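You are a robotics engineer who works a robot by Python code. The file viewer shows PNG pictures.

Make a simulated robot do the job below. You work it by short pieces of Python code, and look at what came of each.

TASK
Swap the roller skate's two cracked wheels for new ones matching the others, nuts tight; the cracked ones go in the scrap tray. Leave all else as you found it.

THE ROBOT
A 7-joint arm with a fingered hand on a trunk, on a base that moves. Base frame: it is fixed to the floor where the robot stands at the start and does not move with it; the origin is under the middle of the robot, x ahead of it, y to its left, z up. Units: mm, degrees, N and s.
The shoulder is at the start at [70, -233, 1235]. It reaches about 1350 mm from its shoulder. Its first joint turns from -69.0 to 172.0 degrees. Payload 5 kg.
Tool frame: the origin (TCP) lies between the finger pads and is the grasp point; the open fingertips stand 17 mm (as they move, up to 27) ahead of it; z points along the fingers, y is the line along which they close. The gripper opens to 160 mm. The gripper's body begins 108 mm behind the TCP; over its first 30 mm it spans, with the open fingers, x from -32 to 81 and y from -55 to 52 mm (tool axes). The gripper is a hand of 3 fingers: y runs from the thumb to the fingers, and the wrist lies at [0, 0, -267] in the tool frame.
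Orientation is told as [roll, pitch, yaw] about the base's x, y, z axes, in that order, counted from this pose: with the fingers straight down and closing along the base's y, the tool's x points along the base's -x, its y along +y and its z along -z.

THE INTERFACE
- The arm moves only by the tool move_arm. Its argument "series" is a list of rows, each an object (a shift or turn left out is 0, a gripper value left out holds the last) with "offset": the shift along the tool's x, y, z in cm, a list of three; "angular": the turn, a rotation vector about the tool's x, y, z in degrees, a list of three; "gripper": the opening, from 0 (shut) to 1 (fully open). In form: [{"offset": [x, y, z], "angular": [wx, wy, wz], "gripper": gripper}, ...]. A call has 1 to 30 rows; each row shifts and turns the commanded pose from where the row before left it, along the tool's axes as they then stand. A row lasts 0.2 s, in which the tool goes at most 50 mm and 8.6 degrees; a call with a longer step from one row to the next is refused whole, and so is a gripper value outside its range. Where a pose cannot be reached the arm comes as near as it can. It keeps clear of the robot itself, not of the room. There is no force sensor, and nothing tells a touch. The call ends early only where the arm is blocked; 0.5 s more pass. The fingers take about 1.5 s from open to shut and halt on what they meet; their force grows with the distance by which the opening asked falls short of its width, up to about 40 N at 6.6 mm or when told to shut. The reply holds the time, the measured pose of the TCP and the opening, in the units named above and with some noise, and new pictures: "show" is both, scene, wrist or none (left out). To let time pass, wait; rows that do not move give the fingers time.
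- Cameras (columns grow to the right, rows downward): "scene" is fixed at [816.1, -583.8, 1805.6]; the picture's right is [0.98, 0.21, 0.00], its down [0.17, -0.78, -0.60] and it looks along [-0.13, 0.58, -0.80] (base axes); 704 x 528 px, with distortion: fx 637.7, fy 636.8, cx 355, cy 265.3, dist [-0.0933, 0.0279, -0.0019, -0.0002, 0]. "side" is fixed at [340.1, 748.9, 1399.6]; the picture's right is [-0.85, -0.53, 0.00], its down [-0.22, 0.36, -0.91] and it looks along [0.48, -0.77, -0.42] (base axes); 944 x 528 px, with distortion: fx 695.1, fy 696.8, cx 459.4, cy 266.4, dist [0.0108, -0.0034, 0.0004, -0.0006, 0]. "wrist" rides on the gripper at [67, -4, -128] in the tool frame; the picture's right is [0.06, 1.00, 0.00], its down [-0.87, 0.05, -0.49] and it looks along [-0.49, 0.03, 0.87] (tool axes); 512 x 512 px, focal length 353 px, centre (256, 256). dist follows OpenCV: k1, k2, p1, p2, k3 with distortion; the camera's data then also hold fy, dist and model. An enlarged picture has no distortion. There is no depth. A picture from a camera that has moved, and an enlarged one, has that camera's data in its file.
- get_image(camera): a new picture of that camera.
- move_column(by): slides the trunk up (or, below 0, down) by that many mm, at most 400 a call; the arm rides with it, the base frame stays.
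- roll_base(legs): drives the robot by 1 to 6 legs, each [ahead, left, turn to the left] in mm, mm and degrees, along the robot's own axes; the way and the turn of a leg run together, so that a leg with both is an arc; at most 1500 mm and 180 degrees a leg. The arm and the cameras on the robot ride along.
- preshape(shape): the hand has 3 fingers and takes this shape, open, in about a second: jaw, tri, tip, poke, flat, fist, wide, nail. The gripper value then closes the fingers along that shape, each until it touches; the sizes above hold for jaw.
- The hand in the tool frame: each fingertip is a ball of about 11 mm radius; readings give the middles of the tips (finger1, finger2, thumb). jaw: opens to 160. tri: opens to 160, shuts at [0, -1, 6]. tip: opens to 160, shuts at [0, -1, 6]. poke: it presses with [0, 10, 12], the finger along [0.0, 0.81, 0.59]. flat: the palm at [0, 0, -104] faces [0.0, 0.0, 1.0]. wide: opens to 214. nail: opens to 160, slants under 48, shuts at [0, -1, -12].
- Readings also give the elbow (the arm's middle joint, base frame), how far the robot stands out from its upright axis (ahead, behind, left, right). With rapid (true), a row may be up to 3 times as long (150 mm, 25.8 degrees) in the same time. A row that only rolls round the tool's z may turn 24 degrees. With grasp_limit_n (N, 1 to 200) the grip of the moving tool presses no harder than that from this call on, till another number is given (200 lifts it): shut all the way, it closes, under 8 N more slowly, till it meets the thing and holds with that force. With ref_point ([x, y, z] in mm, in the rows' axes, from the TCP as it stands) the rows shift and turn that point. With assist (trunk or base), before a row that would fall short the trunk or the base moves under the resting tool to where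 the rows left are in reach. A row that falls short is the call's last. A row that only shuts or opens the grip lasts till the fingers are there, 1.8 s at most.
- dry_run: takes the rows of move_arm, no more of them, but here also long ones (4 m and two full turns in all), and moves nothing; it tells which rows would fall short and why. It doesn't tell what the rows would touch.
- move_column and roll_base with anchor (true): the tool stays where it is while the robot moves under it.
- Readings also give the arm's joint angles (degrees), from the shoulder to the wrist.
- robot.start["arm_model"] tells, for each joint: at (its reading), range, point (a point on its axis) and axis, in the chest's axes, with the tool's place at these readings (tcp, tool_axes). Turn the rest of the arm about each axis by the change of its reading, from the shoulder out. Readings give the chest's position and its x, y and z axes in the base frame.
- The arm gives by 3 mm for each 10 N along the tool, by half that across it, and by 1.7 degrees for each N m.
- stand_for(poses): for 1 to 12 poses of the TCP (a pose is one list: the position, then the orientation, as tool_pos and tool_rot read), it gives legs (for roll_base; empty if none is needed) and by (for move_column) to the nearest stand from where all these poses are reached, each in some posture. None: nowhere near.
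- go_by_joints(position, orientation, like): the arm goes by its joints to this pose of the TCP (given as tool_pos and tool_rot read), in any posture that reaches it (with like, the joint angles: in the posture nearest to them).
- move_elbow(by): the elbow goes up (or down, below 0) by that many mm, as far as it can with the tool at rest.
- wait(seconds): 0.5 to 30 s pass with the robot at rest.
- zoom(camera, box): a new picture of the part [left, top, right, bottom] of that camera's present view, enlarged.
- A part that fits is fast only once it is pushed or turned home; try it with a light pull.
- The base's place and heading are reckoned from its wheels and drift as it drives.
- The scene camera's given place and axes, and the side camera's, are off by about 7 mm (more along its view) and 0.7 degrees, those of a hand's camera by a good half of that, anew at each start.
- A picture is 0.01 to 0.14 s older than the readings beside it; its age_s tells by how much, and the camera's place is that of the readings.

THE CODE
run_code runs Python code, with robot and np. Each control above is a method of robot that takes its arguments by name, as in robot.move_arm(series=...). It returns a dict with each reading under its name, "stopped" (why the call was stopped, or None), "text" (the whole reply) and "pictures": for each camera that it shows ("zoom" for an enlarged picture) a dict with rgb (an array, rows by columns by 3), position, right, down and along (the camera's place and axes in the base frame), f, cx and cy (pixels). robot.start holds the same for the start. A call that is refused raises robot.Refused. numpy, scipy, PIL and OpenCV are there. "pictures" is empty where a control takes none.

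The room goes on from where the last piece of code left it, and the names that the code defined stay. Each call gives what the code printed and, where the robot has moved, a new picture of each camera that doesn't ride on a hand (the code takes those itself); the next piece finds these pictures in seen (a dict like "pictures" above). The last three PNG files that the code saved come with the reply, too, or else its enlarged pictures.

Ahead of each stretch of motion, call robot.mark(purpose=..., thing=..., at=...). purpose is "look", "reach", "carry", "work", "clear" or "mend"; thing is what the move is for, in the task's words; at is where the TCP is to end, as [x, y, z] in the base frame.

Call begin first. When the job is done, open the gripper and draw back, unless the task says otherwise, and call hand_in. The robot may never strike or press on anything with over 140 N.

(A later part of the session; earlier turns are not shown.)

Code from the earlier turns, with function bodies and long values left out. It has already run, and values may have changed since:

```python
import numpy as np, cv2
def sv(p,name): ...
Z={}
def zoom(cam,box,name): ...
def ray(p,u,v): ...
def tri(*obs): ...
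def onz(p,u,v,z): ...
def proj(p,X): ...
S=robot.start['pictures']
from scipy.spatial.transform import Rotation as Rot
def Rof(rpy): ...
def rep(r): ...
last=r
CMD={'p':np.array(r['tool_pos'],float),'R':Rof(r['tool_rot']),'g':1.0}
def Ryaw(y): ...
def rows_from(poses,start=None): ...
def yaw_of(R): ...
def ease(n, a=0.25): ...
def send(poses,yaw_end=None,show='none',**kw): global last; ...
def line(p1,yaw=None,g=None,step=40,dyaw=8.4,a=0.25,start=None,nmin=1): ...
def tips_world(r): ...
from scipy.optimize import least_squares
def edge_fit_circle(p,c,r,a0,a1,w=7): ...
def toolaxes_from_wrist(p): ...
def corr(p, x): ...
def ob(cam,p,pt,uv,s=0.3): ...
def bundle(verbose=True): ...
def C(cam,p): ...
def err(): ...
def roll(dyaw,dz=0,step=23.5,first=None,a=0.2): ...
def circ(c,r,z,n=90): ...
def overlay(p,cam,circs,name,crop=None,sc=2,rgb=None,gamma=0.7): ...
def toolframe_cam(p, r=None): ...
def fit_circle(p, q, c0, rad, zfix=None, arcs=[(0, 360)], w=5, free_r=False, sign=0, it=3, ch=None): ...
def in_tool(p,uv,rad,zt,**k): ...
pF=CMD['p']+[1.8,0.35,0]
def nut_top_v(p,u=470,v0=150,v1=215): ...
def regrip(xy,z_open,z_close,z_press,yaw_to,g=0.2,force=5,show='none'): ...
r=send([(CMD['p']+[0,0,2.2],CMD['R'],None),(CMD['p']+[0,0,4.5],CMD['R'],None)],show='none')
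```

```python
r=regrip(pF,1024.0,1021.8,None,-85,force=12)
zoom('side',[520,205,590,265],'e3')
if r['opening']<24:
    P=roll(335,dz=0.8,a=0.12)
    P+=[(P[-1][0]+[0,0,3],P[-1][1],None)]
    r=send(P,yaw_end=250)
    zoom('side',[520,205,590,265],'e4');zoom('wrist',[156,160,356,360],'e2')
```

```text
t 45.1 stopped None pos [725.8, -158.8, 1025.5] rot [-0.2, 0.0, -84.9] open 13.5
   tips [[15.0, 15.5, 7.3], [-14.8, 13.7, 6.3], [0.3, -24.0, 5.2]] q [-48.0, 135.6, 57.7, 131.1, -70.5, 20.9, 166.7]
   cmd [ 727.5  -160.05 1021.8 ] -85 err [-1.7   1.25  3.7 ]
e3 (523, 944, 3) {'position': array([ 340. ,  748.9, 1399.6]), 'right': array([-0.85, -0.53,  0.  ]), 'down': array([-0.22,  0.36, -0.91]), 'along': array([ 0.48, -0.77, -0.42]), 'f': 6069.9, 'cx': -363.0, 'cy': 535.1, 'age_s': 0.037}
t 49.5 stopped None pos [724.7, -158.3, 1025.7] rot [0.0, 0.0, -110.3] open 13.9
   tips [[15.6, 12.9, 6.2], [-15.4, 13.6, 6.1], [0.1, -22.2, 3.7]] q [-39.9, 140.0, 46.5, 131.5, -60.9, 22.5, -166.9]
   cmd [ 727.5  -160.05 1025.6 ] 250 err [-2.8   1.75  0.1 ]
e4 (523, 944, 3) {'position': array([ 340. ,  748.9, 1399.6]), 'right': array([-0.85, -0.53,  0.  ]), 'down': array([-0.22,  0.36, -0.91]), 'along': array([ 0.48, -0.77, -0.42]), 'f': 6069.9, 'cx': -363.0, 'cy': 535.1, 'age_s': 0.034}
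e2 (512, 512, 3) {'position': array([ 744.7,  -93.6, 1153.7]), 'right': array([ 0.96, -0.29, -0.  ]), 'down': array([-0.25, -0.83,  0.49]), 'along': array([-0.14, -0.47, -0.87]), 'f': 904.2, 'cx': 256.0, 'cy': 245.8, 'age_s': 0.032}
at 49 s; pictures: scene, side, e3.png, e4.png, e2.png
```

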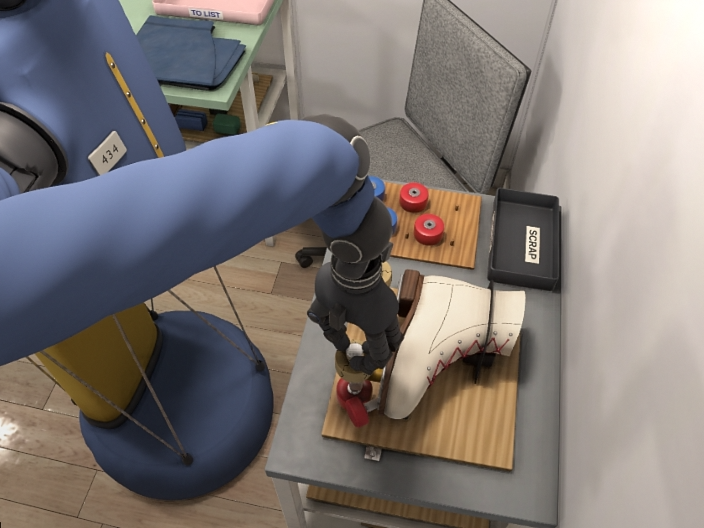

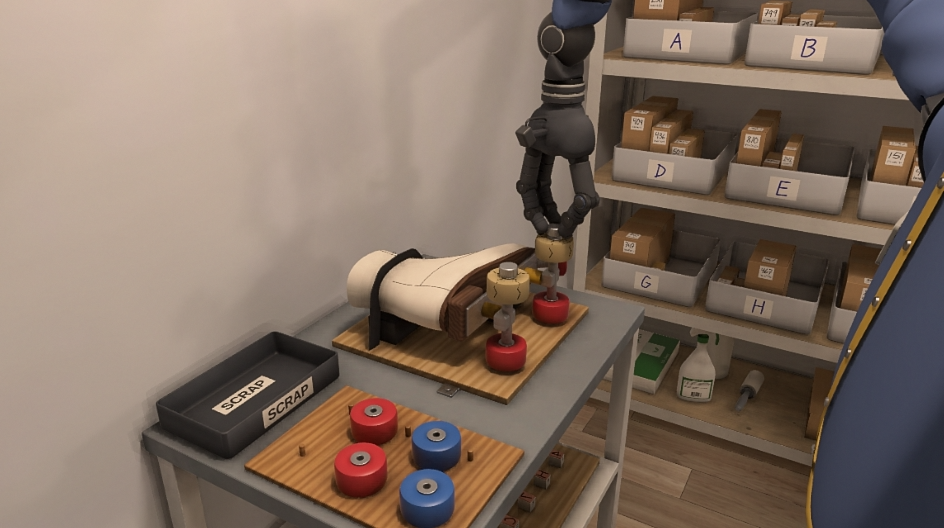

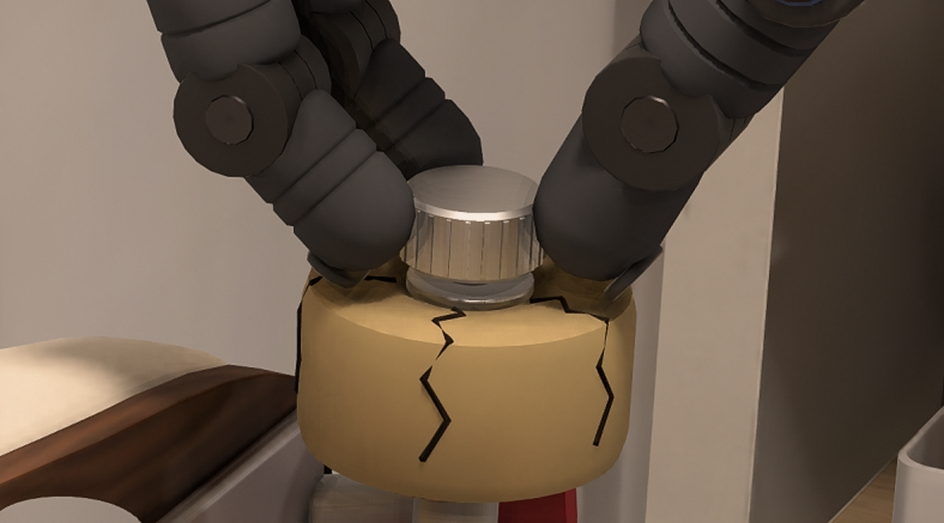

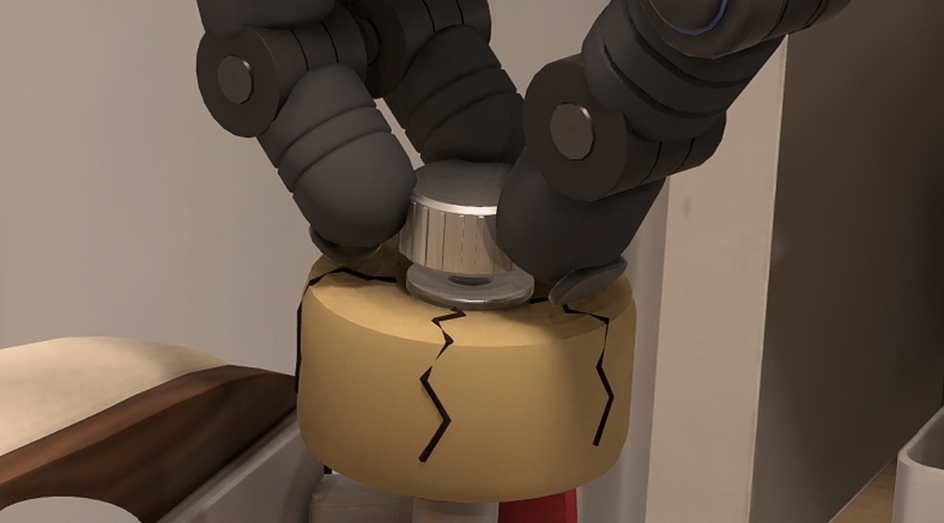

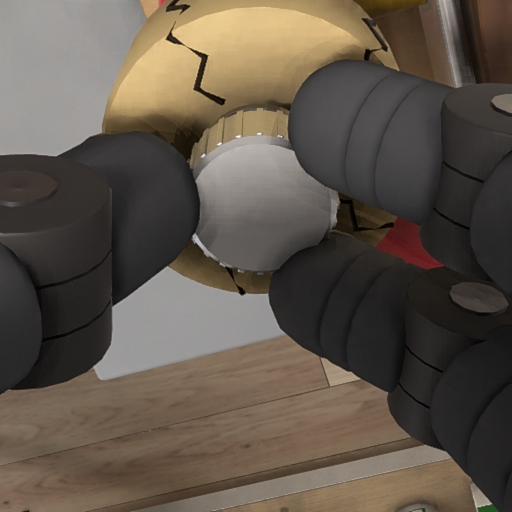

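```python
r=send([(CMD['p']+[0,0,2.5],CMD['R'],None)],show='none')
zoom('side',[520,205,590,265],'e3')
```

```text
t 50.1 stopped None pos [726.2, -157.3, 1033.5] rot [0.1, 0.1, -110.3] open 12.6
   tips [[14.6, 7.5, 4.0], [-14.8, 10.7, 5.8], [-0.6, -16.2, 3.5]] q [-39.4, 140.0, 46.7, 131.2, -61.1, 23.1, -167.1]
   cmd [ 727.5  -160.05 1028.1 ] 250 err [-1.3   2.75  5.4 ]
e3 (523, 944, 3) {'position': array([ 340. ,  748.9, 1399.6]), 'right': array([-0.85, -0.53,  0.  ]), 'down': array([-0.22,  0.36, -0.91]), 'along': array([ 0.48, -0.77, -0.42]), 'f': 6069.9, 'cx': -363.0, 'cy': 535.1, 'age_s': 0.043}
at 50 s; pictures: scene, side, e3.png
```

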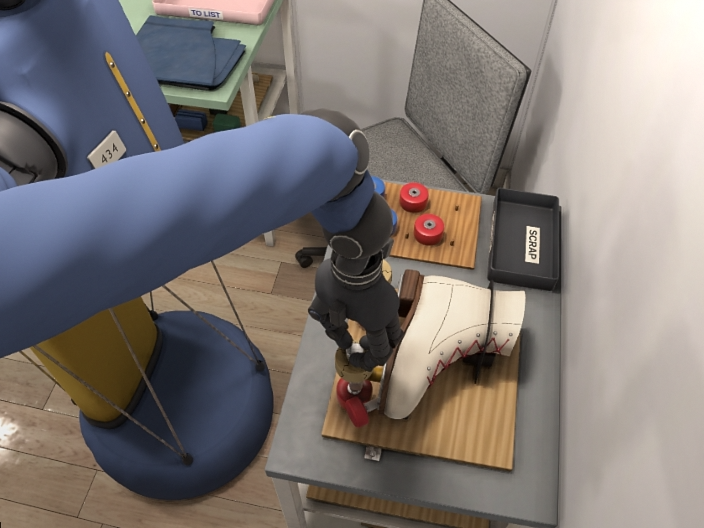

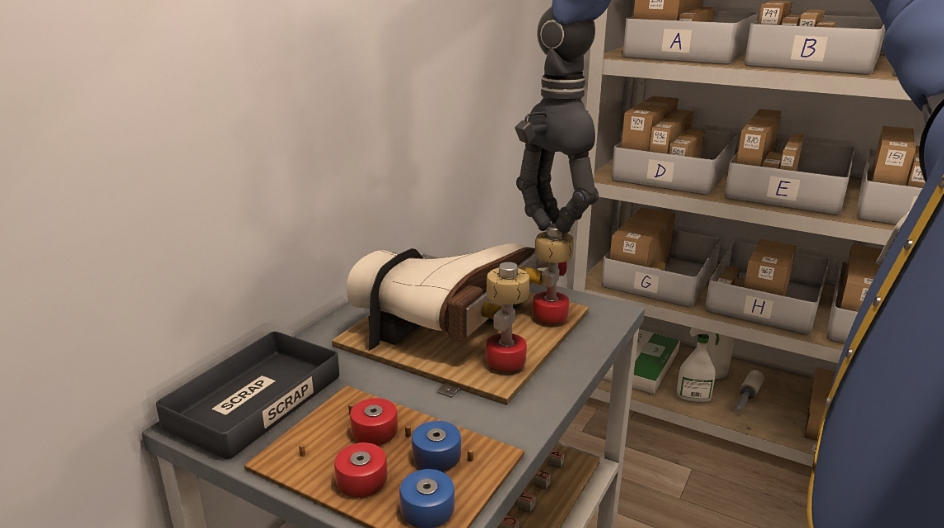

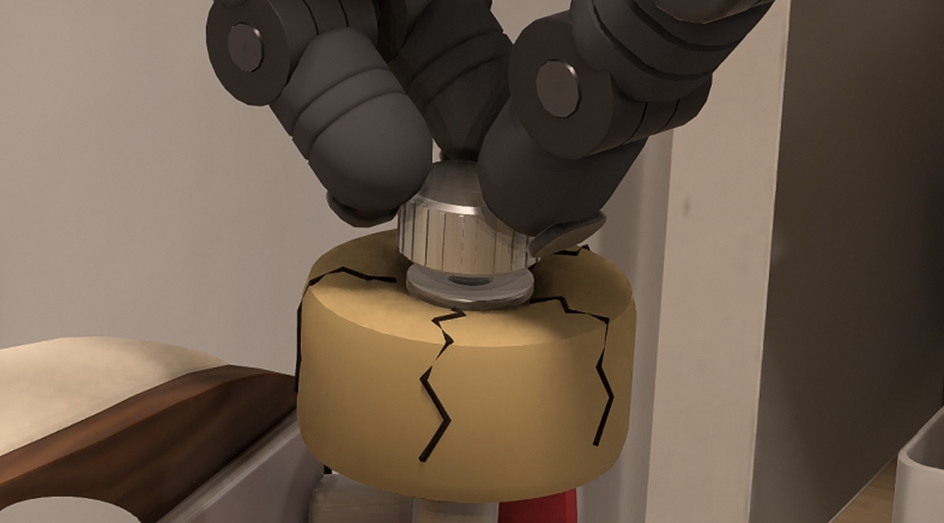

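```python
r=regrip(pF,1028.0,1021.3,1019.8,-85,force=4)
zoom('side',[520,205,590,265],'e3')
if r['opening']<24:
    P=roll(335,dz=3.0,a=0.12)
    r=send(P,yaw_end=250,grasp_limit_n=20)
    zoom('side',[520,205,590,265],'e4');zoom('wrist',[156,160,356,360],'e2')
```

```text
t 56.6 stopped None pos [726.6, -158.2, 1023.8] rot [-0.2, 0.2, -84.9] open 15.6
   tips [[15.4, 14.3, 5.6], [-15.1, 14.1, 5.9], [0.4, -24.0, 4.8]] q [-48.1, 135.5, 57.7, 131.1, -70.3, 20.8, 166.8]
   cmd [ 727.5  -160.05 1019.8 ] -85 err [-0.9   1.85  4.  ]
e3 (523, 944, 3) {'position': array([ 340. ,  748.9, 1399.6]), 'right': array([-0.85, -0.53,  0.  ]), 'down': array([-0.22,  0.36, -0.91]), 'along': array([ 0.48, -0.77, -0.42]), 'f': 6069.9, 'cx': -363.0, 'cy': 535.1, 'age_s': 0.034}
t 60.7 stopped None pos [725.8, -157.6, 1027.0] rot [0.1, 0.2, -110.0] open 12.9
   tips [[14.9, 13.3, 5.8], [-14.7, 12.2, 5.8], [-0.2, -20.6, 4.6]] q [-40.3, 139.6, 46.8, 131.6, -61.1, 22.1, -167.1]
   cmd [ 727.5  -160.05 1022.8 ] 250 err [-1.7   2.45  4.2 ]
e4 (523, 944, 3) {'position': array([ 340. ,  748.9, 1399.6]), 'right': array([-0.85, -0.53,  0.  ]), 'down': array([-0.22,  0.36, -0.91]), 'along': array([ 0.48, -0.77, -0.42]), 'f': 6069.9, 'cx': -363.0, 'cy': 535.1, 'age_s': 0.049}
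e2 (512, 512, 3) {'position': array([ 743.9,  -93.8, 1154.4]), 'right': array([ 0.96, -0.28, -0.  ]), 'down': array([-0.25, -0.84,  0.49]), 'along': array([-0.14, -0.47, -0.87]), 'f': 904.2, 'cx': 256.0, 'cy': 245.8, 'age_s': 0.046}
at 61 s; pictures: scene, side, e3.png, e4.png, e2.png
```

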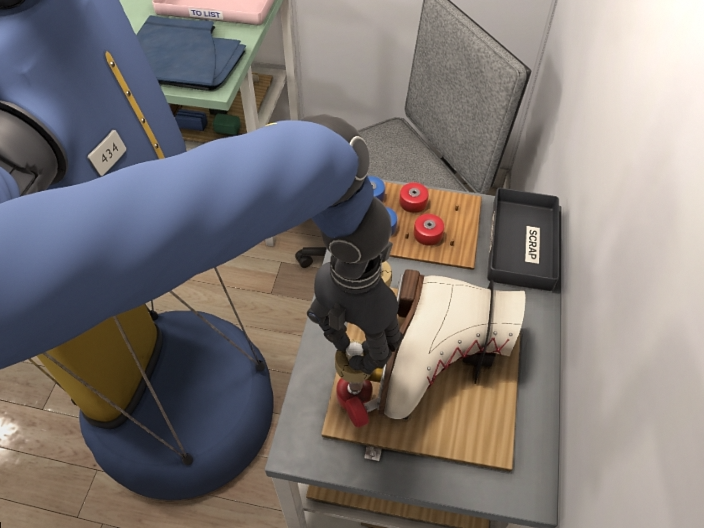

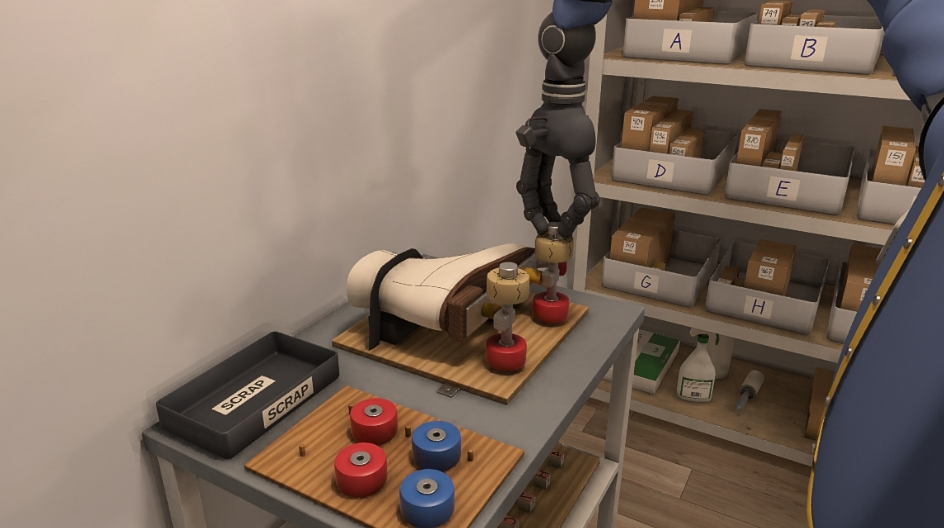

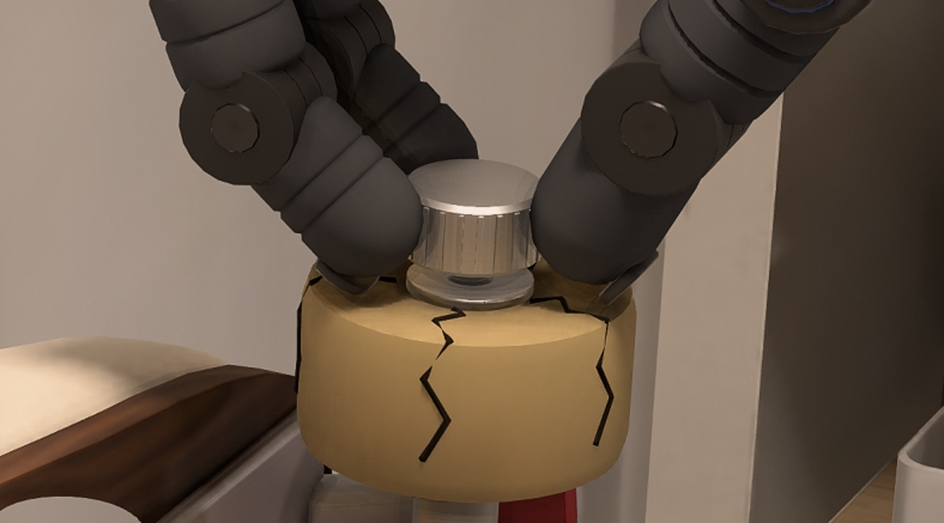

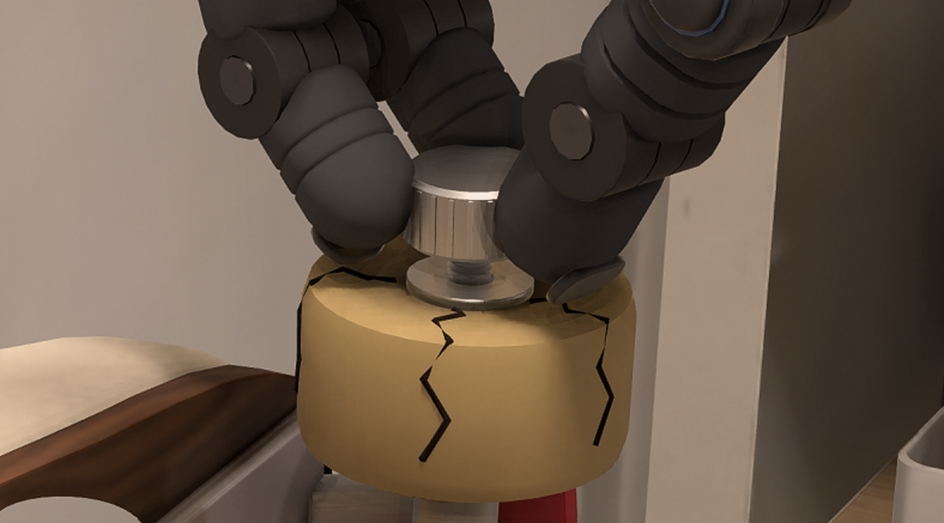

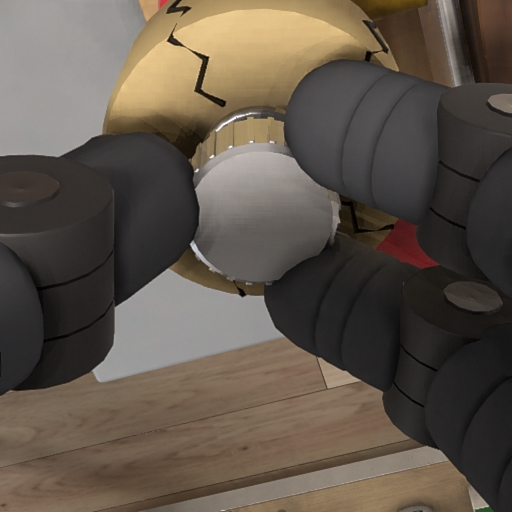

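```python
Z['nutgrip_w']=Z['e2']
robot.mark(purpose='carry',thing='front nut',at=[722.6,-3.0,1033])
def curve(pts,yaws=None,gs=None,step=35,dyaw=8.4,a=0.25,blend=25,nmin=2):
    # smooth path through waypoints (corners rounded), trapezoid speed
    W=[CMD['p'].copy()]+[np.array(p,float) for p in pts]
    Y=[CMD['yaw']]+(list(yaws) if yaws is not None else [CMD['yaw']]*len(pts))
    G=[CMD['g']]+(list(gs) if gs is not None else [CMD['g']]*len(pts))
    V=[np.r_[w,y,g] for w,y,g in zip(W,Y,G)]
    dense=[V[0]]
    for i in range(1,len(V)-1):
        l0=np.linalg.norm(W[i]-W[i-1]);l1=np.linalg.norm(W[i+1]-W[i])
        b=blend[i-1] if hasattr(blend,'__len__') else blend
        A=V[i]+(V[i-1]-V[i])*min(0.5,b/l0);B=V[i]+(V[i+1]-V[i])*min(0.5,b/l1)
        for t in np.linspace(0,1,12): dense.append((1-t)**2*A+2*t*(1-t)*V[i]+t*t*B)
    dense.append(V[-1]);D=np.array(dense)
    seg=np.maximum(np.linalg.norm(np.diff(D[:,:3],axis=0),axis=1)/step,np.abs(np.diff(D[:,3]))/dyaw)+1e-9
    Lc=np.r_[0,np.cumsum(seg)];n=nmin
    while np.diff(np.r_[0,ease(n,a)]).max()*Lc[-1]>1: n+=1
    out=[]
    for k in ease(n,a):
        v=np.array([np.interp(k*Lc[-1],Lc,D[:,j]) for j in range(5)])
        out.append((v[:3],Ryaw(v[3]),None if gs is None else float(np.clip(v[4],0,1))))
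    return out
p0=CMD['p'].copy(); d=np.array([-2.9,154.7,0])
P=curve([p0+[0,0,28],p0+d+[0,0,28],p0+d+[0,0,12]],step=24,blend=[14,14],a=0.35)
print([np.round(p[0]-p0,1).tolist() for p in P])
r=send(P,show='wrist')
zoom('side',[470,235,550,300],'e3');zoom('wrist',[156,120,356,320],'e2');zoom('scene',[335,235,415,295],'e4')
```

```text
[[0.0, 0.0, 5.9], [-0.0, 0.0, 14.3], [-0.1, 5.8, 26.2], [-0.5, 25.1, 28.0], [-0.9, 48.6, 28.0], [-1.4, 72.0, 28.0], [-1.8, 95.5, 28.0], [-2.2, 119.0, 28.0], [-2.6, 138.6, 28.0], [-2.9, 152.1, 25.4], [-2.9, 154.7, 17.9], [-2.9, 154.7, 12.0]]
t 63.4 stopped None pos [722.9, -7.9, 1052.2] rot [-0.3, 0.7, -110.2] open 12.9
   tips [[14.9, 13.3, 5.8], [-14.7, 12.2, 5.8], [-0.2, -20.6, 4.6]] q [-65.5, 147.0, 85.1, 127.4, -83.5, 21.2, -155.0]
   cmd [ 724.6    -5.35 1034.8 ] 250 err [-1.7  -2.55 17.4 ]
e3 (523, 944, 3) {'position': array([ 340. ,  748.9, 1399.6]), 'right': array([-0.85, -0.53,  0.  ]), 'down': array([-0.22,  0.36, -0.91]), 'along': array([ 0.48, -0.77, -0.42]), 'f': 5607.7, 'cx': 63.7, 'cy': 252.8, 'age_s': 0.028}
e2 (512, 512, 3) {'position': array([ 741.8,   54.9, 1181.5]), 'right': array([ 0.96, -0.29, -0.  ]), 'down': array([-0.25, -0.84,  0.48]), 'along': array([-0.14, -0.46, -0.88]), 'f': 904.2, 'cx': 256.0, 'cy': 348.2, 'age_s': 0.025}
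e4 (525, 704, 3) {'position': array([ 816.1, -583.8, 1805.6]), 'right': array([0.98, 0.21, 0.  ]), 'down': array([ 0.17, -0.78, -0.6 ]), 'along': array([-0.13,  0.58, -0.8 ]), 'f': 5566.2, 'cx': 177.3, 'cy': 264.5, 'age_s': 0.04}
at 63 s; pictures: scene, side, e3.png, e2.png, e4.png
```

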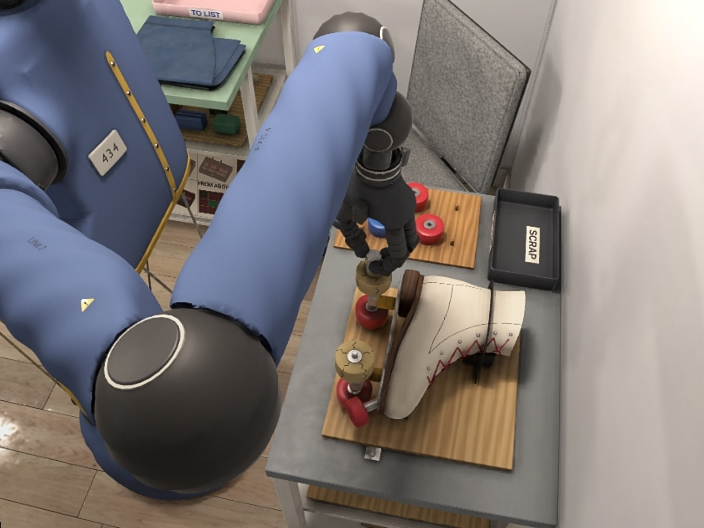

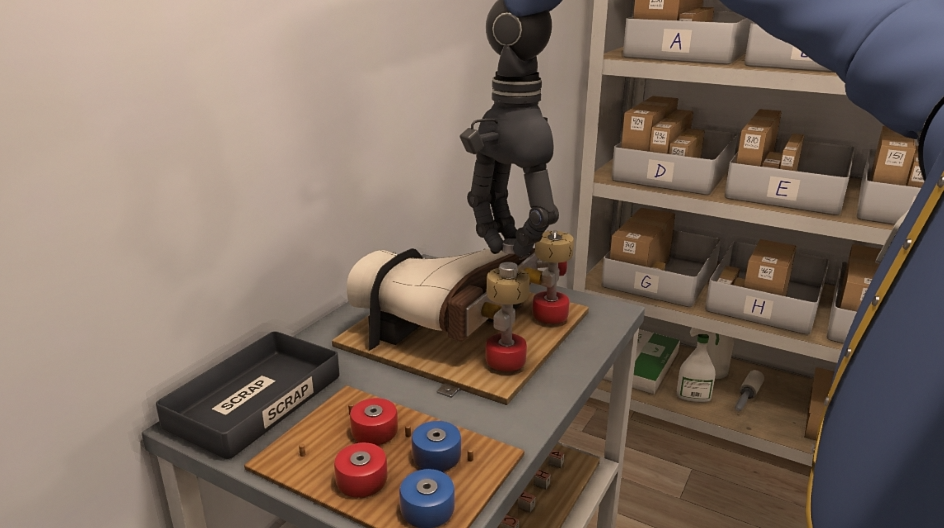

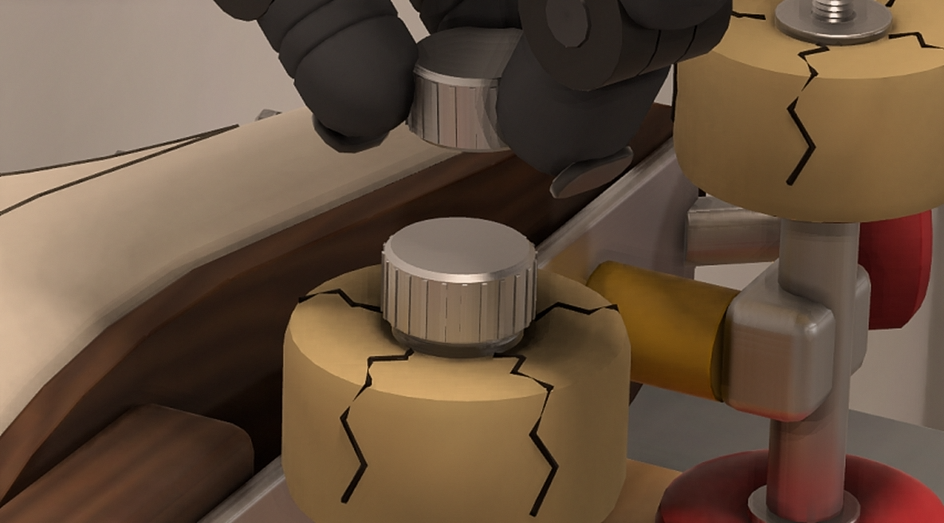

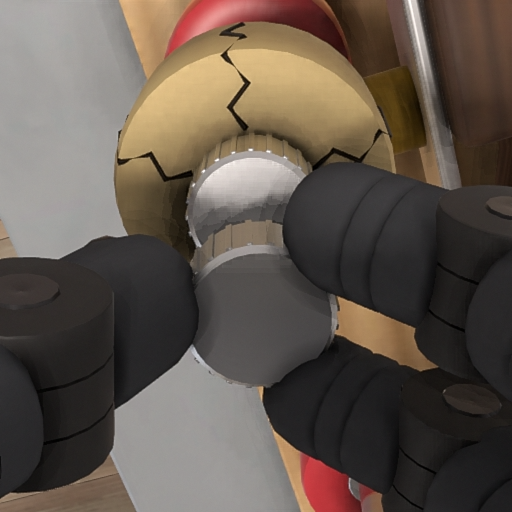

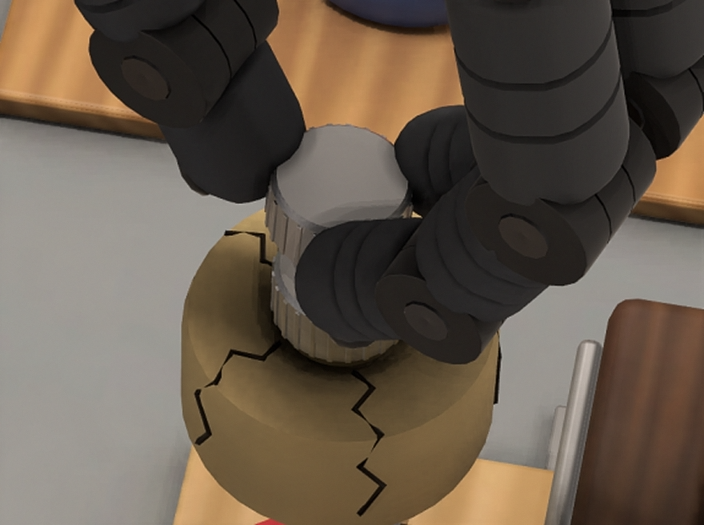

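```python
print(last['text'])
AM=robot.start['arm_model']
def fk(q):
    R=np.eye(3);t=np.zeros(3);pts=[]
    for i in range(7):
        a=np.array(AM['axis'][i]);a=a/np.linalg.norm(a);p=np.array(AM['point'][i])
        pts.append(R@p+t)
        Ri=Rot.from_rotvec(a*np.radians(q[i]-AM['at'][i])).as_matrix()
        t=t+R@(p-Ri@p);R=R@Ri
    return R@np.array(AM['tcp'])+t,R@np.array(AM['tool_axes']).T,pts
def fkw(q,r=None,dz=0):
    r=r or last;A=np.array(r['chest axes']).T;c=np.array(r['chest position'])+[0,0,dz]
    p,R,pts=fk(q);return A@p+c,A@R,[A@x+c for x in pts]
p_,R_,pts=fkw(last['joint angles']);print(p_,last['tool_pos'],pts[3],last['elbow'])
RG=np.array(AM['range'])
def ik_family(P,dz=0,shift=(0,0,0)):
    out=[];
    for q3 in np.arange(-40,130,10.):
        best=None
        for seed in [[-30,130,120,-50,30,0],[20,90,100,0,60,0]]:
            def res(x):
                q=np.r_[x[:2],q3,x[2:]];p,R,_=fkw(q,dz=dz)
                return np.r_[(p+shift-P)/5,Rot.from_matrix(R@Ryaw(90).T).as_rotvec(degrees=True)]
            s=least_squares(res,seed)
            if s.cost<1e-3:
                q=np.r_[s.x[:2],q3,s.x[2:]];m=np.minimum(q-RG[:,0],RG[:,1]-q)[:6].min()
                if best is None or m>best[0]:best=(m,q,fkw(q,dz=dz)[2][3])
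        if best: out.append(best)
    return out
places={'F':[725,-158,1022],'H':[722,-3,1022],'Hup':[722,-3,1090],'rN':[791,208,880],'rF':[750,284,880],'tray':[970,280,875]}
for dz in [0,-100,-200,-300]:
    print('dz',dz)
    for n,P in places.items():
        f=ik_family(np.array(P,float),dz)
        if not f: print('  ',n,'none');continue
        b=max(f,key=lambda x:x[0]);ok=[int(x[1][2]) for x in f if x[0]>0]
        print('  ',n,round(b[0],1),np.round(b[1]).tolist(),np.round(b[2]).tolist(),'q3 ok',ok[:1],ok[-1:])
```

```text
time: 63.4
tool_pos: [722.9, -7.9, 1052.2]
tool_rot: [-0.3, 0.7, -110.2]
opening: 12.9
shape: jaw
fingertips: [[14.9, 13.3, 5.8], [-14.7, 12.2, 5.8], [-0.2, -20.6, 4.6]]
joint angles: [-65.5, 147.0, 85.1, 127.4, -83.5, 21.2, -155.0]
elbow: [667.9, -436.4, 1434.4]
out of reach, approached as far as the arm can: row 11 (row 11: joint 1, 2, 5 at its end (1 is at the shoulder); short by 9.0 mm and 1.0 degrees)
joints allow a turn about the tool's z of: [320.0, -10.0]
trunk travel left (down, up): [-625.0, 315.0]
robot x, y, heading: [146.6, 69.7, 0.1]
stands out: [645.0, 280.0, 280.0, 593.0]
chest position: [153.9, 68.8, 1234.2]
chest axes: [[1.0, 0.0004, -0.004], [-0.0003, 1.0, 0.0033], [0.004, -0.0033, 1.0]]
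[ 720.64   -1.39 1054.4 ] [722.9, -7.9, 1052.2] [ 669.35 -432.78 1435.61] [667.9, -436.4, 1434.4]
dz 0
   F 11.5 [-50.0, 134.0, 60.0, 131.0, -73.0, 20.0, -9.0] [551.0, -540.0, 1484.0] q3 ok [40] [70]
   H -0.7 [-65.0, 148.0, 80.0, 128.0, -80.0, 19.0, 5.0] [672.0, -427.0, 1438.0] q3 ok [] []
   Hup -0.7 [-58.0, 148.0, 80.0, 126.0, -80.0, 26.0, 4.0] [643.0, -427.0, 1493.0] q3 ok [] []
   rN -23.3 [-89.0, 170.0, 90.0, 104.0, -90.0, 1.0, 4.0] [780.0, -218.0, 1241.0] q3 ok [] []
   rF -31.0 [-89.0, 178.0, 90.0, 102.0, -90.0, 1.0, 10.0] [783.0, -141.0, 1242.0] q3 ok [] []
   tray -35.0 [-90.0, 182.0, 90.0, 67.0, -90.0, 0.0, -21.0] [780.0, -101.0, 1236.0] q3 ok [] []
dz -100
   F 9.1 [-40.0, 135.0, 60.0, 128.0, -75.0, 31.0, -12.0] [507.0, -531.0, 1445.0] q3 ok [40] [70]
   H -0.8 [-55.0, 148.0, 80.0, 125.0, -80.0, 30.0, 3.0] [628.0, -426.0, 1416.0] q3 ok [] []
   Hup -1.3 [-48.0, 148.0, 80.0, 122.0, -82.0, 36.0, -0.0] [597.0, -422.0, 1460.0] q3 ok [] []
   rN -23.0 [-79.0, 170.0, 90.0, 105.0, -89.0, 11.0, 5.0] [770.0, -219.0, 1239.0] q3 ok [] []
   rF -30.7 [-78.0, 178.0, 90.0, 103.0, -88.0, 11.0, 11.0] [772.0, -143.0, 1248.0] q3 ok [] []
   tray -35.2 [-82.0, 182.0, 90.0, 67.0, -93.0, 7.0, -21.0] [775.0, -99.0, 1211.0] q3 ok [] []
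dz -200
   F 6.1 [-25.0, 141.0, 50.0, 123.0, -70.0, 43.0, -16.0] [434.0, -490.0, 1437.0] q3 ok [40] [60]
   H -1.7 [-46.0, 149.0, 80.0, 120.0, -83.0, 39.0, -2.0] [583.0, -419.0, 1378.0] q3 ok [] []
   Hup -3.0 [-41.0, 150.0, 80.0, 115.0, -87.0, 45.0, -8.0] [555.0, -407.0, 1413.0] q3 ok [] []
   rN -22.9 [-69.0, 170.0, 90.0, 103.0, -89.0, 20.0, 3.0] [745.0, -220.0, 1231.0] q3 ok [] []
   rF -30.4 [-68.0, 177.0, 90.0, 102.0, -86.0, 22.0, 10.0] [742.0, -147.0, 1246.0] q3 ok [] []
   tray -36.3 [-75.0, 183.0, 90.0, 64.0, -96.0, 14.0, -23.0] [759.0, -89.0, 1182.0] q3 ok [] []
dz -300
   F 2.6 [-19.0, 144.0, 50.0, 115.0, -77.0, 52.0, -25.0] [396.0, -462.0, 1375.0] q3 ok [50] [50]
   H -5.3 [-31.0, 152.0, 70.0, 113.0, -80.0, 51.0, -10.0] [499.0, -388.0, 1367.0] q3 ok [] []
   Hup -7.6 [-28.0, 155.0, 70.0, 106.0, -87.0, 55.0, -19.0] [476.0, -367.0, 1391.0] q3 ok [] []
   rN -23.3 [-61.0, 170.0, 90.0, 99.0, -90.0, 29.0, -1.0] [709.0, -215.0, 1209.0] q3 ok [] []
   rF -30.3 [-59.0, 177.0, 90.0, 98.0, -87.0, 31.0, 6.0] [701.0, -147.0, 1228.0] q3 ok [] []
   tray -38.5 [-68.0, 186.0, 90.0, 58.0, -100.0, 20.0, -29.0] [734.0, -67.0, 1146.0] q3 ok [] []
at 63 s; pictures: none, as the robot has not moved
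```

```python
# fast analytic-ish search: sample joints 1-6 by Newton from a seed, for q3 values
def ik(Pc,Rc,q3,seed):
    def res(x):
        q=np.r_[x[:2],q3,x[2:]];p,R,_=fk(q)
        return np.r_[(p-Pc)/5,Rot.from_matrix(R@Rc.T).as_rotvec(degrees=True)]
    s=least_squares(res,seed,method='lm',max_nfev=120)
    return (np.r_[s.x[:2],q3,s.x[2:]] if s.cost<1e-3 else None)
AX=[np.array(a)/np.linalg.norm(a) for a in AM['axis']];PNT=np.array(AM['point']);AT=np.array(AM['at']);TCP0=np.array(AM['tcp']);TA=np.array(AM['tool_axes']).T
KS=[np.array([[0,-a[2],a[1]],[a[2],0,-a[0]],[-a[1],a[0],0]]) for a in AX]
def fkb(Q):
    n=len(Q);R=np.tile(np.eye(3),(n,1,1));t=np.zeros((n,3));ps=[];ax=[]
    for i in range(7):
        ps.append(R@PNT[i]+t);ax.append(R@AX[i]);th=np.radians(Q[:,i]-AT[i])[:,None,None]
        Ri=np.eye(3)+np.sin(th)*KS[i]+(1-np.cos(th))*(KS[i]@KS[i])
        t=t+np.einsum('nij,nj->ni',R,PNT[i]-Ri@PNT[i]);R=R@Ri
    return R@TCP0+t,R@TA,np.stack(ps,1),np.stack(ax,1)
def ikb(Pc,q3,seed):
    n=len(Pc);Q=np.tile(np.array(seed,float),(n,1));Q[:,2]=q3;idx=[0,1,3,4,5]
    for it in range(40):
        p,R,ps,ax=fkb(Q);e=np.c_[(Pc-p)/300,np.cross(R[:,:,2],[0,0,-1.])]
        Jv=np.cross(ax,p[:,None]-ps)/300;z=R[:,:,2][:,None];Jw=ax-(ax*z).sum(2,keepdims=True)*z
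        J=np.concatenate([Jv,Jw],2).transpose(0,2,1)[:,:,idx]
        dq=np.linalg.solve(J.transpose(0,2,1)@J+1e-3*np.eye(5),np.einsum('nji,nj->ni',J,e)[...,None])[...,0]
        Q[:,idx]+=np.clip(np.degrees(dq),-15,15)
    return Q,np.linalg.norm(e,axis=1)<3e-3,ps[:,3]
pl={'F':[725,-158,1005],'Fup':[725,-158,1080],'H':[722,-3,1005],'Hup':[722,-3,1090],'rN':[791,208,880],'rF':[750,284,880],'tray':[970,280,875],'trayup':[970,280,950],'tray2':[970,190,875]}
q3s=np.arange(-30,91,10.)
cands=[(x,y,h,dz) for x in [50,100,150,200,250] for y in [70,150,230,310] for h in [0,15,30,45,60] for dz in [0,-120]]
Pcs=[]
for x,y,h,dz in cands:
    A=Rot.from_euler('z',h,degrees=True).as_matrix()
    for P in pl.values():
        for q3 in q3s: Pcs.append(A.T@(np.array(P)-[x+6,y,1234+dz]))
Pcs=np.array(Pcs);Q,ok,el=ikb(Pcs,np.tile(q3s,len(Pcs)//len(q3s)),[-20,130,30,110,-50,30,0])
M=np.minimum(Q-RG[:,0],RG[:,1]-Q)[:,:6].min(1);M[~ok]=-99
M=M.reshape(len(cands),len(pl),len(q3s));B=M.max(2)
for i in np.argsort(-B.min(1))[:20]: print(cands[i],np.round(B[i]).tolist())
print('flipped family, present stand')
q3f=np.arange(-147,60,10.)
for n,P in pl.items():
    Pc=np.tile(np.array(P)-[153,69,1234.],(len(q3f),1));Q2,ok2,e2=ikb(Pc,q3f,[110,20,-110,110,-50,30,0])
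    m=np.minimum(Q2-RG[:,0],RG[:,1]-Q2)[:,:6].min(1);m[~ok2]=-99;j=m.argmax();print(n,round(m[j]),np.round(Q2[j]).tolist(),np.round(e2[j]+[153,69,1234]).tolist())
```

```text
(200, 310, 15, -120) [12.0, 4.0, 4.0, 9.0, 9.0, 6.0, 6.0, 5.0, 12.0]
(150, 310, 15, -120) [10.0, 9.0, 10.0, 13.0, 14.0, 8.0, 4.0, 3.0, 10.0]
(100, 150, 30, -120) [11.0, 3.0, 8.0, 12.0, 15.0, 9.0, 5.0, 4.0, 11.0]
(50, 150, 30, -120) [10.0, 8.0, 14.0, 12.0, 13.0, 9.0, 4.0, 2.0, 9.0]
(150, 150, 30, -120) [5.0, 3.0, 2.0, 7.0, 14.0, 7.0, 6.0, 5.0, 12.0]
(100, 310, 15, -120) [15.0, 11.0, 16.0, 11.0, 13.0, 8.0, 2.0, 1.0, 7.0]
(150, 310, 15, 0) [12.0, 16.0, 6.0, 8.0, 9.0, 4.0, 1.0, 2.0, 6.0]
(50, 150, 30, 0) [5.0, 16.0, 11.0, 13.0, 11.0, 4.0, 1.0, 4.0, 5.0]
(150, 70, 30, -120) [3.0, 7.0, 3.0, 8.0, 8.0, 1.0, 1.0, 0.0, 7.0]
(200, 310, 15, 0) [9.0, 3.0, 0.0, 2.0, 9.0, 2.0, 2.0, 3.0, 8.0]
(200, 230, 15, -120) [7.0, 7.0, 2.0, 7.0, 7.0, -0.0, -1.0, -0.0, 7.0]
(100, 310, 15, 0) [15.0, 13.0, 13.0, 14.0, 9.0, 4.0, -1.0, -0.0, 4.0]
(100, 70, 30, -120) [9.0, 11.0, 9.0, 11.0, 9.0, 3.0, 0.0, -1.0, 6.0]
(150, 70, 30, 0) [-0.0, 1.0, -0.0, 2.0, 5.0, -2.0, -1.0, 0.0, 4.0]
(50, 310, 15, -120) [13.0, 7.0, 13.0, 9.0, 11.0, 7.0, -0.0, -2.0, 4.0]
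(250, 310, 15, -120) [2.0, 7.0, -2.0, 3.0, 2.0, 0.0, 7.0, 7.0, 14.0]
(100, 150, 30, 0) [-2.0, 10.0, 5.0, 7.0, 11.0, 5.0, 2.0, 6.0, 7.0]
(150, 230, 15, -120) [10.0, 12.0, 8.0, 10.0, 7.0, 1.0, -2.0, -2.0, 5.0]
(100, 70, 30, 0) [6.0, 7.0, 6.0, 8.0, 5.0, -2.0, -2.0, -1.0, 3.0]
(50, 310, 15, 0) [22.0, 17.0, 18.0, 15.0, 7.0, 4.0, -3.0, -2.0, 2.0]
flipped family, present stand
F 13 [132.0, 44.0, -127.0, 131.0, -67.0, 19.0, 0.0] [548.0, -525.0, 1509.0]
Fup 14 [140.0, 43.0, -127.0, 130.0, -68.0, 27.0, 0.0] [510.0, -520.0, 1555.0]
H 15 [126.0, 29.0, -117.0, 129.0, -64.0, 20.0, 0.0] [640.0, -396.0, 1525.0]
Hup 17 [135.0, 29.0, -117.0, 127.0, -63.0, 29.0, 0.0] [589.0, -398.0, 1586.0]
rN 24 [112.0, 5.0, -117.0, 107.0, -60.0, 15.0, 0.0] [746.0, -173.0, 1435.0]
rF 20 [114.0, -3.0, -117.0, 105.0, -56.0, 16.0, 0.0] [735.0, -91.0, 1453.0]
tray 17 [105.0, -5.0, -117.0, 73.0, -67.0, 23.0, 0.0] [760.0, -76.0, 1368.0]
trayup 16 [111.0, -5.0, -117.0, 74.0, -68.0, 28.0, 0.0] [744.0, -76.0, 1423.0]
tray2 20 [112.0, 1.0, -127.0, 83.0, -56.0, 26.0, 0.0] [749.0, -136.0, 1426.0]
at 63 s; pictures: none, as the robot has not moved
```

```python
pl={'F':[725,-158,995],'Fup':[725,-158,1070],'H':[722,-3,995],'Hup':[722,-3,1080],'rN':[791,208,880],'rF':[750,284,880],'rFup':[750,284,960],'tray':[965,272,875],'trayup':[965,272,930],'tray2':[965,190,875]}
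q3s=np.arange(-20,91,5.)
cands=[(x,y,h,dz) for x in [80,120,160,200] for y in [150,200,250,300,350] for h in [10,15,20,25,30,35] for dz in [0,-60,-120]]
Pcs=[]
for x,y,h,dz in cands:
    A=Rot.from_euler('z',h,degrees=True).as_matrix()
    for P in pl.values():
        Pcs.append(np.tile(A.T@(np.array(P)-[x+6,y,1234+dz]),(len(q3s),1)))
Pcs=np.concatenate(Pcs);Q,ok,el=ikb(Pcs,np.tile(q3s,len(Pcs)//len(q3s)),[-20,130,30,110,-50,30,0])
M=np.minimum(Q-RG[:,0],RG[:,1]-Q)[:,:6].min(1);M[~ok]=-99
M=M.reshape(len(cands),len(pl),len(q3s));B=M.max(2);Qs=Q.reshape(len(cands),len(pl),len(q3s),7)
for i in np.argsort(-B.min(1))[:14]: print(cands[i],np.round(B[i]).tolist())
i=np.argsort(-B.min(1))[0]
for k,n in enumerate(pl): print(n,np.round(Qs[i,k,M[i,k].argmax()]).tolist())
sc=C('scene',S['scene'])
print('seat front',onz(sc,285,160,470),onz(sc,335,235,470),'green top corner',onz(sc,228,102,750),onz(sc,228,102,850),'leg',onz(sc,270,243,0))
```

```text
(160, 350, 15, -120) [9.0, 9.0, 9.0, 12.0, 13.0, 10.0, 11.0, 8.0, 7.0, 13.0]
(80, 300, 20, -120) [16.0, 13.0, 16.0, 13.0, 16.0, 12.0, 11.0, 6.0, 6.0, 11.0]
(80, 150, 30, -120) [13.0, 11.0, 10.0, 13.0, 14.0, 9.0, 8.0, 6.0, 6.0, 12.0]
(120, 350, 15, -120) [15.0, 13.0, 14.0, 13.0, 16.0, 12.0, 10.0, 6.0, 6.0, 11.0]
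(120, 200, 25, -120) [12.0, 11.0, 7.0, 11.0, 14.0, 8.0, 8.0, 6.0, 5.0, 12.0]
(120, 150, 30, -120) [9.0, 12.0, 5.0, 10.0, 15.0, 8.0, 8.0, 7.0, 7.0, 13.0]
(120, 350, 15, -60) [17.0, 13.0, 12.0, 15.0, 16.0, 9.0, 12.0, 5.0, 6.0, 9.0]
(120, 200, 25, -60) [6.0, 11.0, 5.0, 8.0, 12.0, 6.0, 9.0, 5.0, 6.0, 10.0]
(160, 250, 20, -120) [11.0, 11.0, 5.0, 9.0, 13.0, 8.0, 8.0, 6.0, 6.0, 12.0]
(80, 350, 15, -120) [17.0, 11.0, 17.0, 12.0, 15.0, 11.0, 10.0, 4.0, 4.0, 9.0]
(80, 300, 20, -60) [14.0, 14.0, 14.0, 16.0, 15.0, 10.0, 11.0, 4.0, 6.0, 10.0]
(80, 150, 30, -60) [8.0, 12.0, 8.0, 11.0, 14.0, 8.0, 9.0, 4.0, 6.0, 11.0]
(80, 200, 25, -120) [15.0, 9.0, 12.0, 12.0, 14.0, 8.0, 7.0, 5.0, 4.0, 10.0]
(200, 350, 10, -120) [14.0, 9.0, 6.0, 11.0, 10.0, 7.0, 8.0, 4.0, 5.0, 10.0]
F [22.0, 125.0, -20.0, 125.0, -75.0, 30.0, 0.0]
Fup [18.0, 138.0, -20.0, 122.0, -66.0, 40.0, 0.0]
H [6.0, 123.0, 5.0, 135.0, -73.0, 31.0, 0.0]
Hup [10.0, 131.0, 5.0, 130.0, -72.0, 41.0, 0.0]
rN [-46.0, 128.0, 50.0, 131.0, -71.0, 18.0, 0.0]
rF [-56.0, 133.0, 65.0, 134.0, -74.0, 17.0, 0.0]
rFup [-43.0, 135.0, 60.0, 133.0, -72.0, 27.0, 0.0]
tray [-57.0, 139.0, 55.0, 105.0, -72.0, 20.0, 0.0]
trayup [-53.0, 140.0, 55.0, 104.0, -74.0, 25.0, 0.0]
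tray2 [-50.0, 134.0, 45.0, 107.0, -68.0, 22.0, 0.0]
seat front [319.42 730.87 470.  ] [533.19 478.83 470.  ] green top corner [218.   632.78 750.  ] [274.23 518.07 850.  ] leg [211.19 764.89   0.  ]
at 63 s; pictures: none, as the robot has not moved
```

```python
robot.mark(purpose='carry',thing='front nut',at=[722.6,-3.0,1033])
r=robot.roll_base(legs=[[-33,114,28]],anchor=True);print(r['text'])
if not r['stopped']:
    r=robot.move_column(by=-120,anchor=True);print(r['text'])
last=r
zoom('side',[470,225,550,290],'e3');zoom('wrist',[156,120,356,320],'e2');zoom('scene',[335,225,415,285],'e4')
```

```text
time: 68.9
tool_pos: [725.4, -16.3, 1051.5]
tool_rot: [-0.3, 0.6, -110.7]
opening: 13.5
shape: jaw
fingertips: [[14.2, 11.6, 6.1], [-14.7, 12.2, 5.8], [-0.2, -20.6, 4.6]]
joint angles: [-15.5, 110.5, 30.1, 136.3, -83.8, 23.1, -166.3]
elbow: [576.4, -423.0, 1433.0]
trunk travel left (down, up): [-625.0, 315.0]
robot x, y, heading: [89.1, 175.1, 27.4]
stands out: [544.0, 280.0, 280.0, 857.0]
chest position: [99.3, 167.2, 1234.2]
chest axes: [[0.8884, 0.4591, -0.0023], [-0.4591, 0.8884, 0.0056], [0.0046, -0.004, 1.0]]
time: 71.3
tool_pos: [723.9, -16.2, 1052.9]
tool_rot: [-0.3, 0.6, -110.7]
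opening: 13.5
shape: jaw
fingertips: [[14.2, 11.6, 6.1], [-14.7, 12.2, 5.8], [-0.2, -20.6, 4.6]]
joint angles: [-2.3, 120.4, 25.3, 131.2, -83.5, 36.7, -170.9]
elbow: [519.9, -405.0, 1410.3]
trunk travel left (down, up): [-505.0, 435.0]
robot x, y, heading: [89.2, 175.0, 27.4]
stands out: [544.0, 280.0, 280.0, 817.0]
chest position: [96.5, 167.7, 1114.7]
chest axes: [[0.8885, 0.4589, -0.002], [-0.4589, 0.8885, 0.0053], [0.0042, -0.0038, 1.0]]
e3 (523, 944, 3) {'position': array([ 340.1,  748.9, 1399.6]), 'right': array([-0.85, -0.53,  0.  ]), 'down': array([-0.22,  0.36, -0.91]), 'along': array([ 0.48, -0.77, -0.42]), 'f': 5607.7, 'cx': 63.7, 'cy': 333.1, 'age_s': 0.025}
e2 (512, 512, 3) {'position': array([ 743.5,   46. , 1181.4]), 'right': array([ 0.96, -0.29, -0.  ]), 'down': array([-0.26, -0.84,  0.48]), 'along': array([-0.14, -0.46, -0.88]), 'f': 904.2, 'cx': 256.0, 'cy': 348.2, 'age_s': 0.022}
e4 (525, 704, 3) {'position': array([ 816.1, -583.8, 1805.6]), 'right': array([0.98, 0.21, 0.  ]), 'down': array([ 0.17, -0.78, -0.6 ]), 'along': array([-0.13,  0.58, -0.8 ]), 'f': 5558.4, 'cx': 177.6, 'cy': 352.2, 'age_s': 0.037}
at 71 s; pictures: scene, side, e3.png, e2.png, e4.png
```

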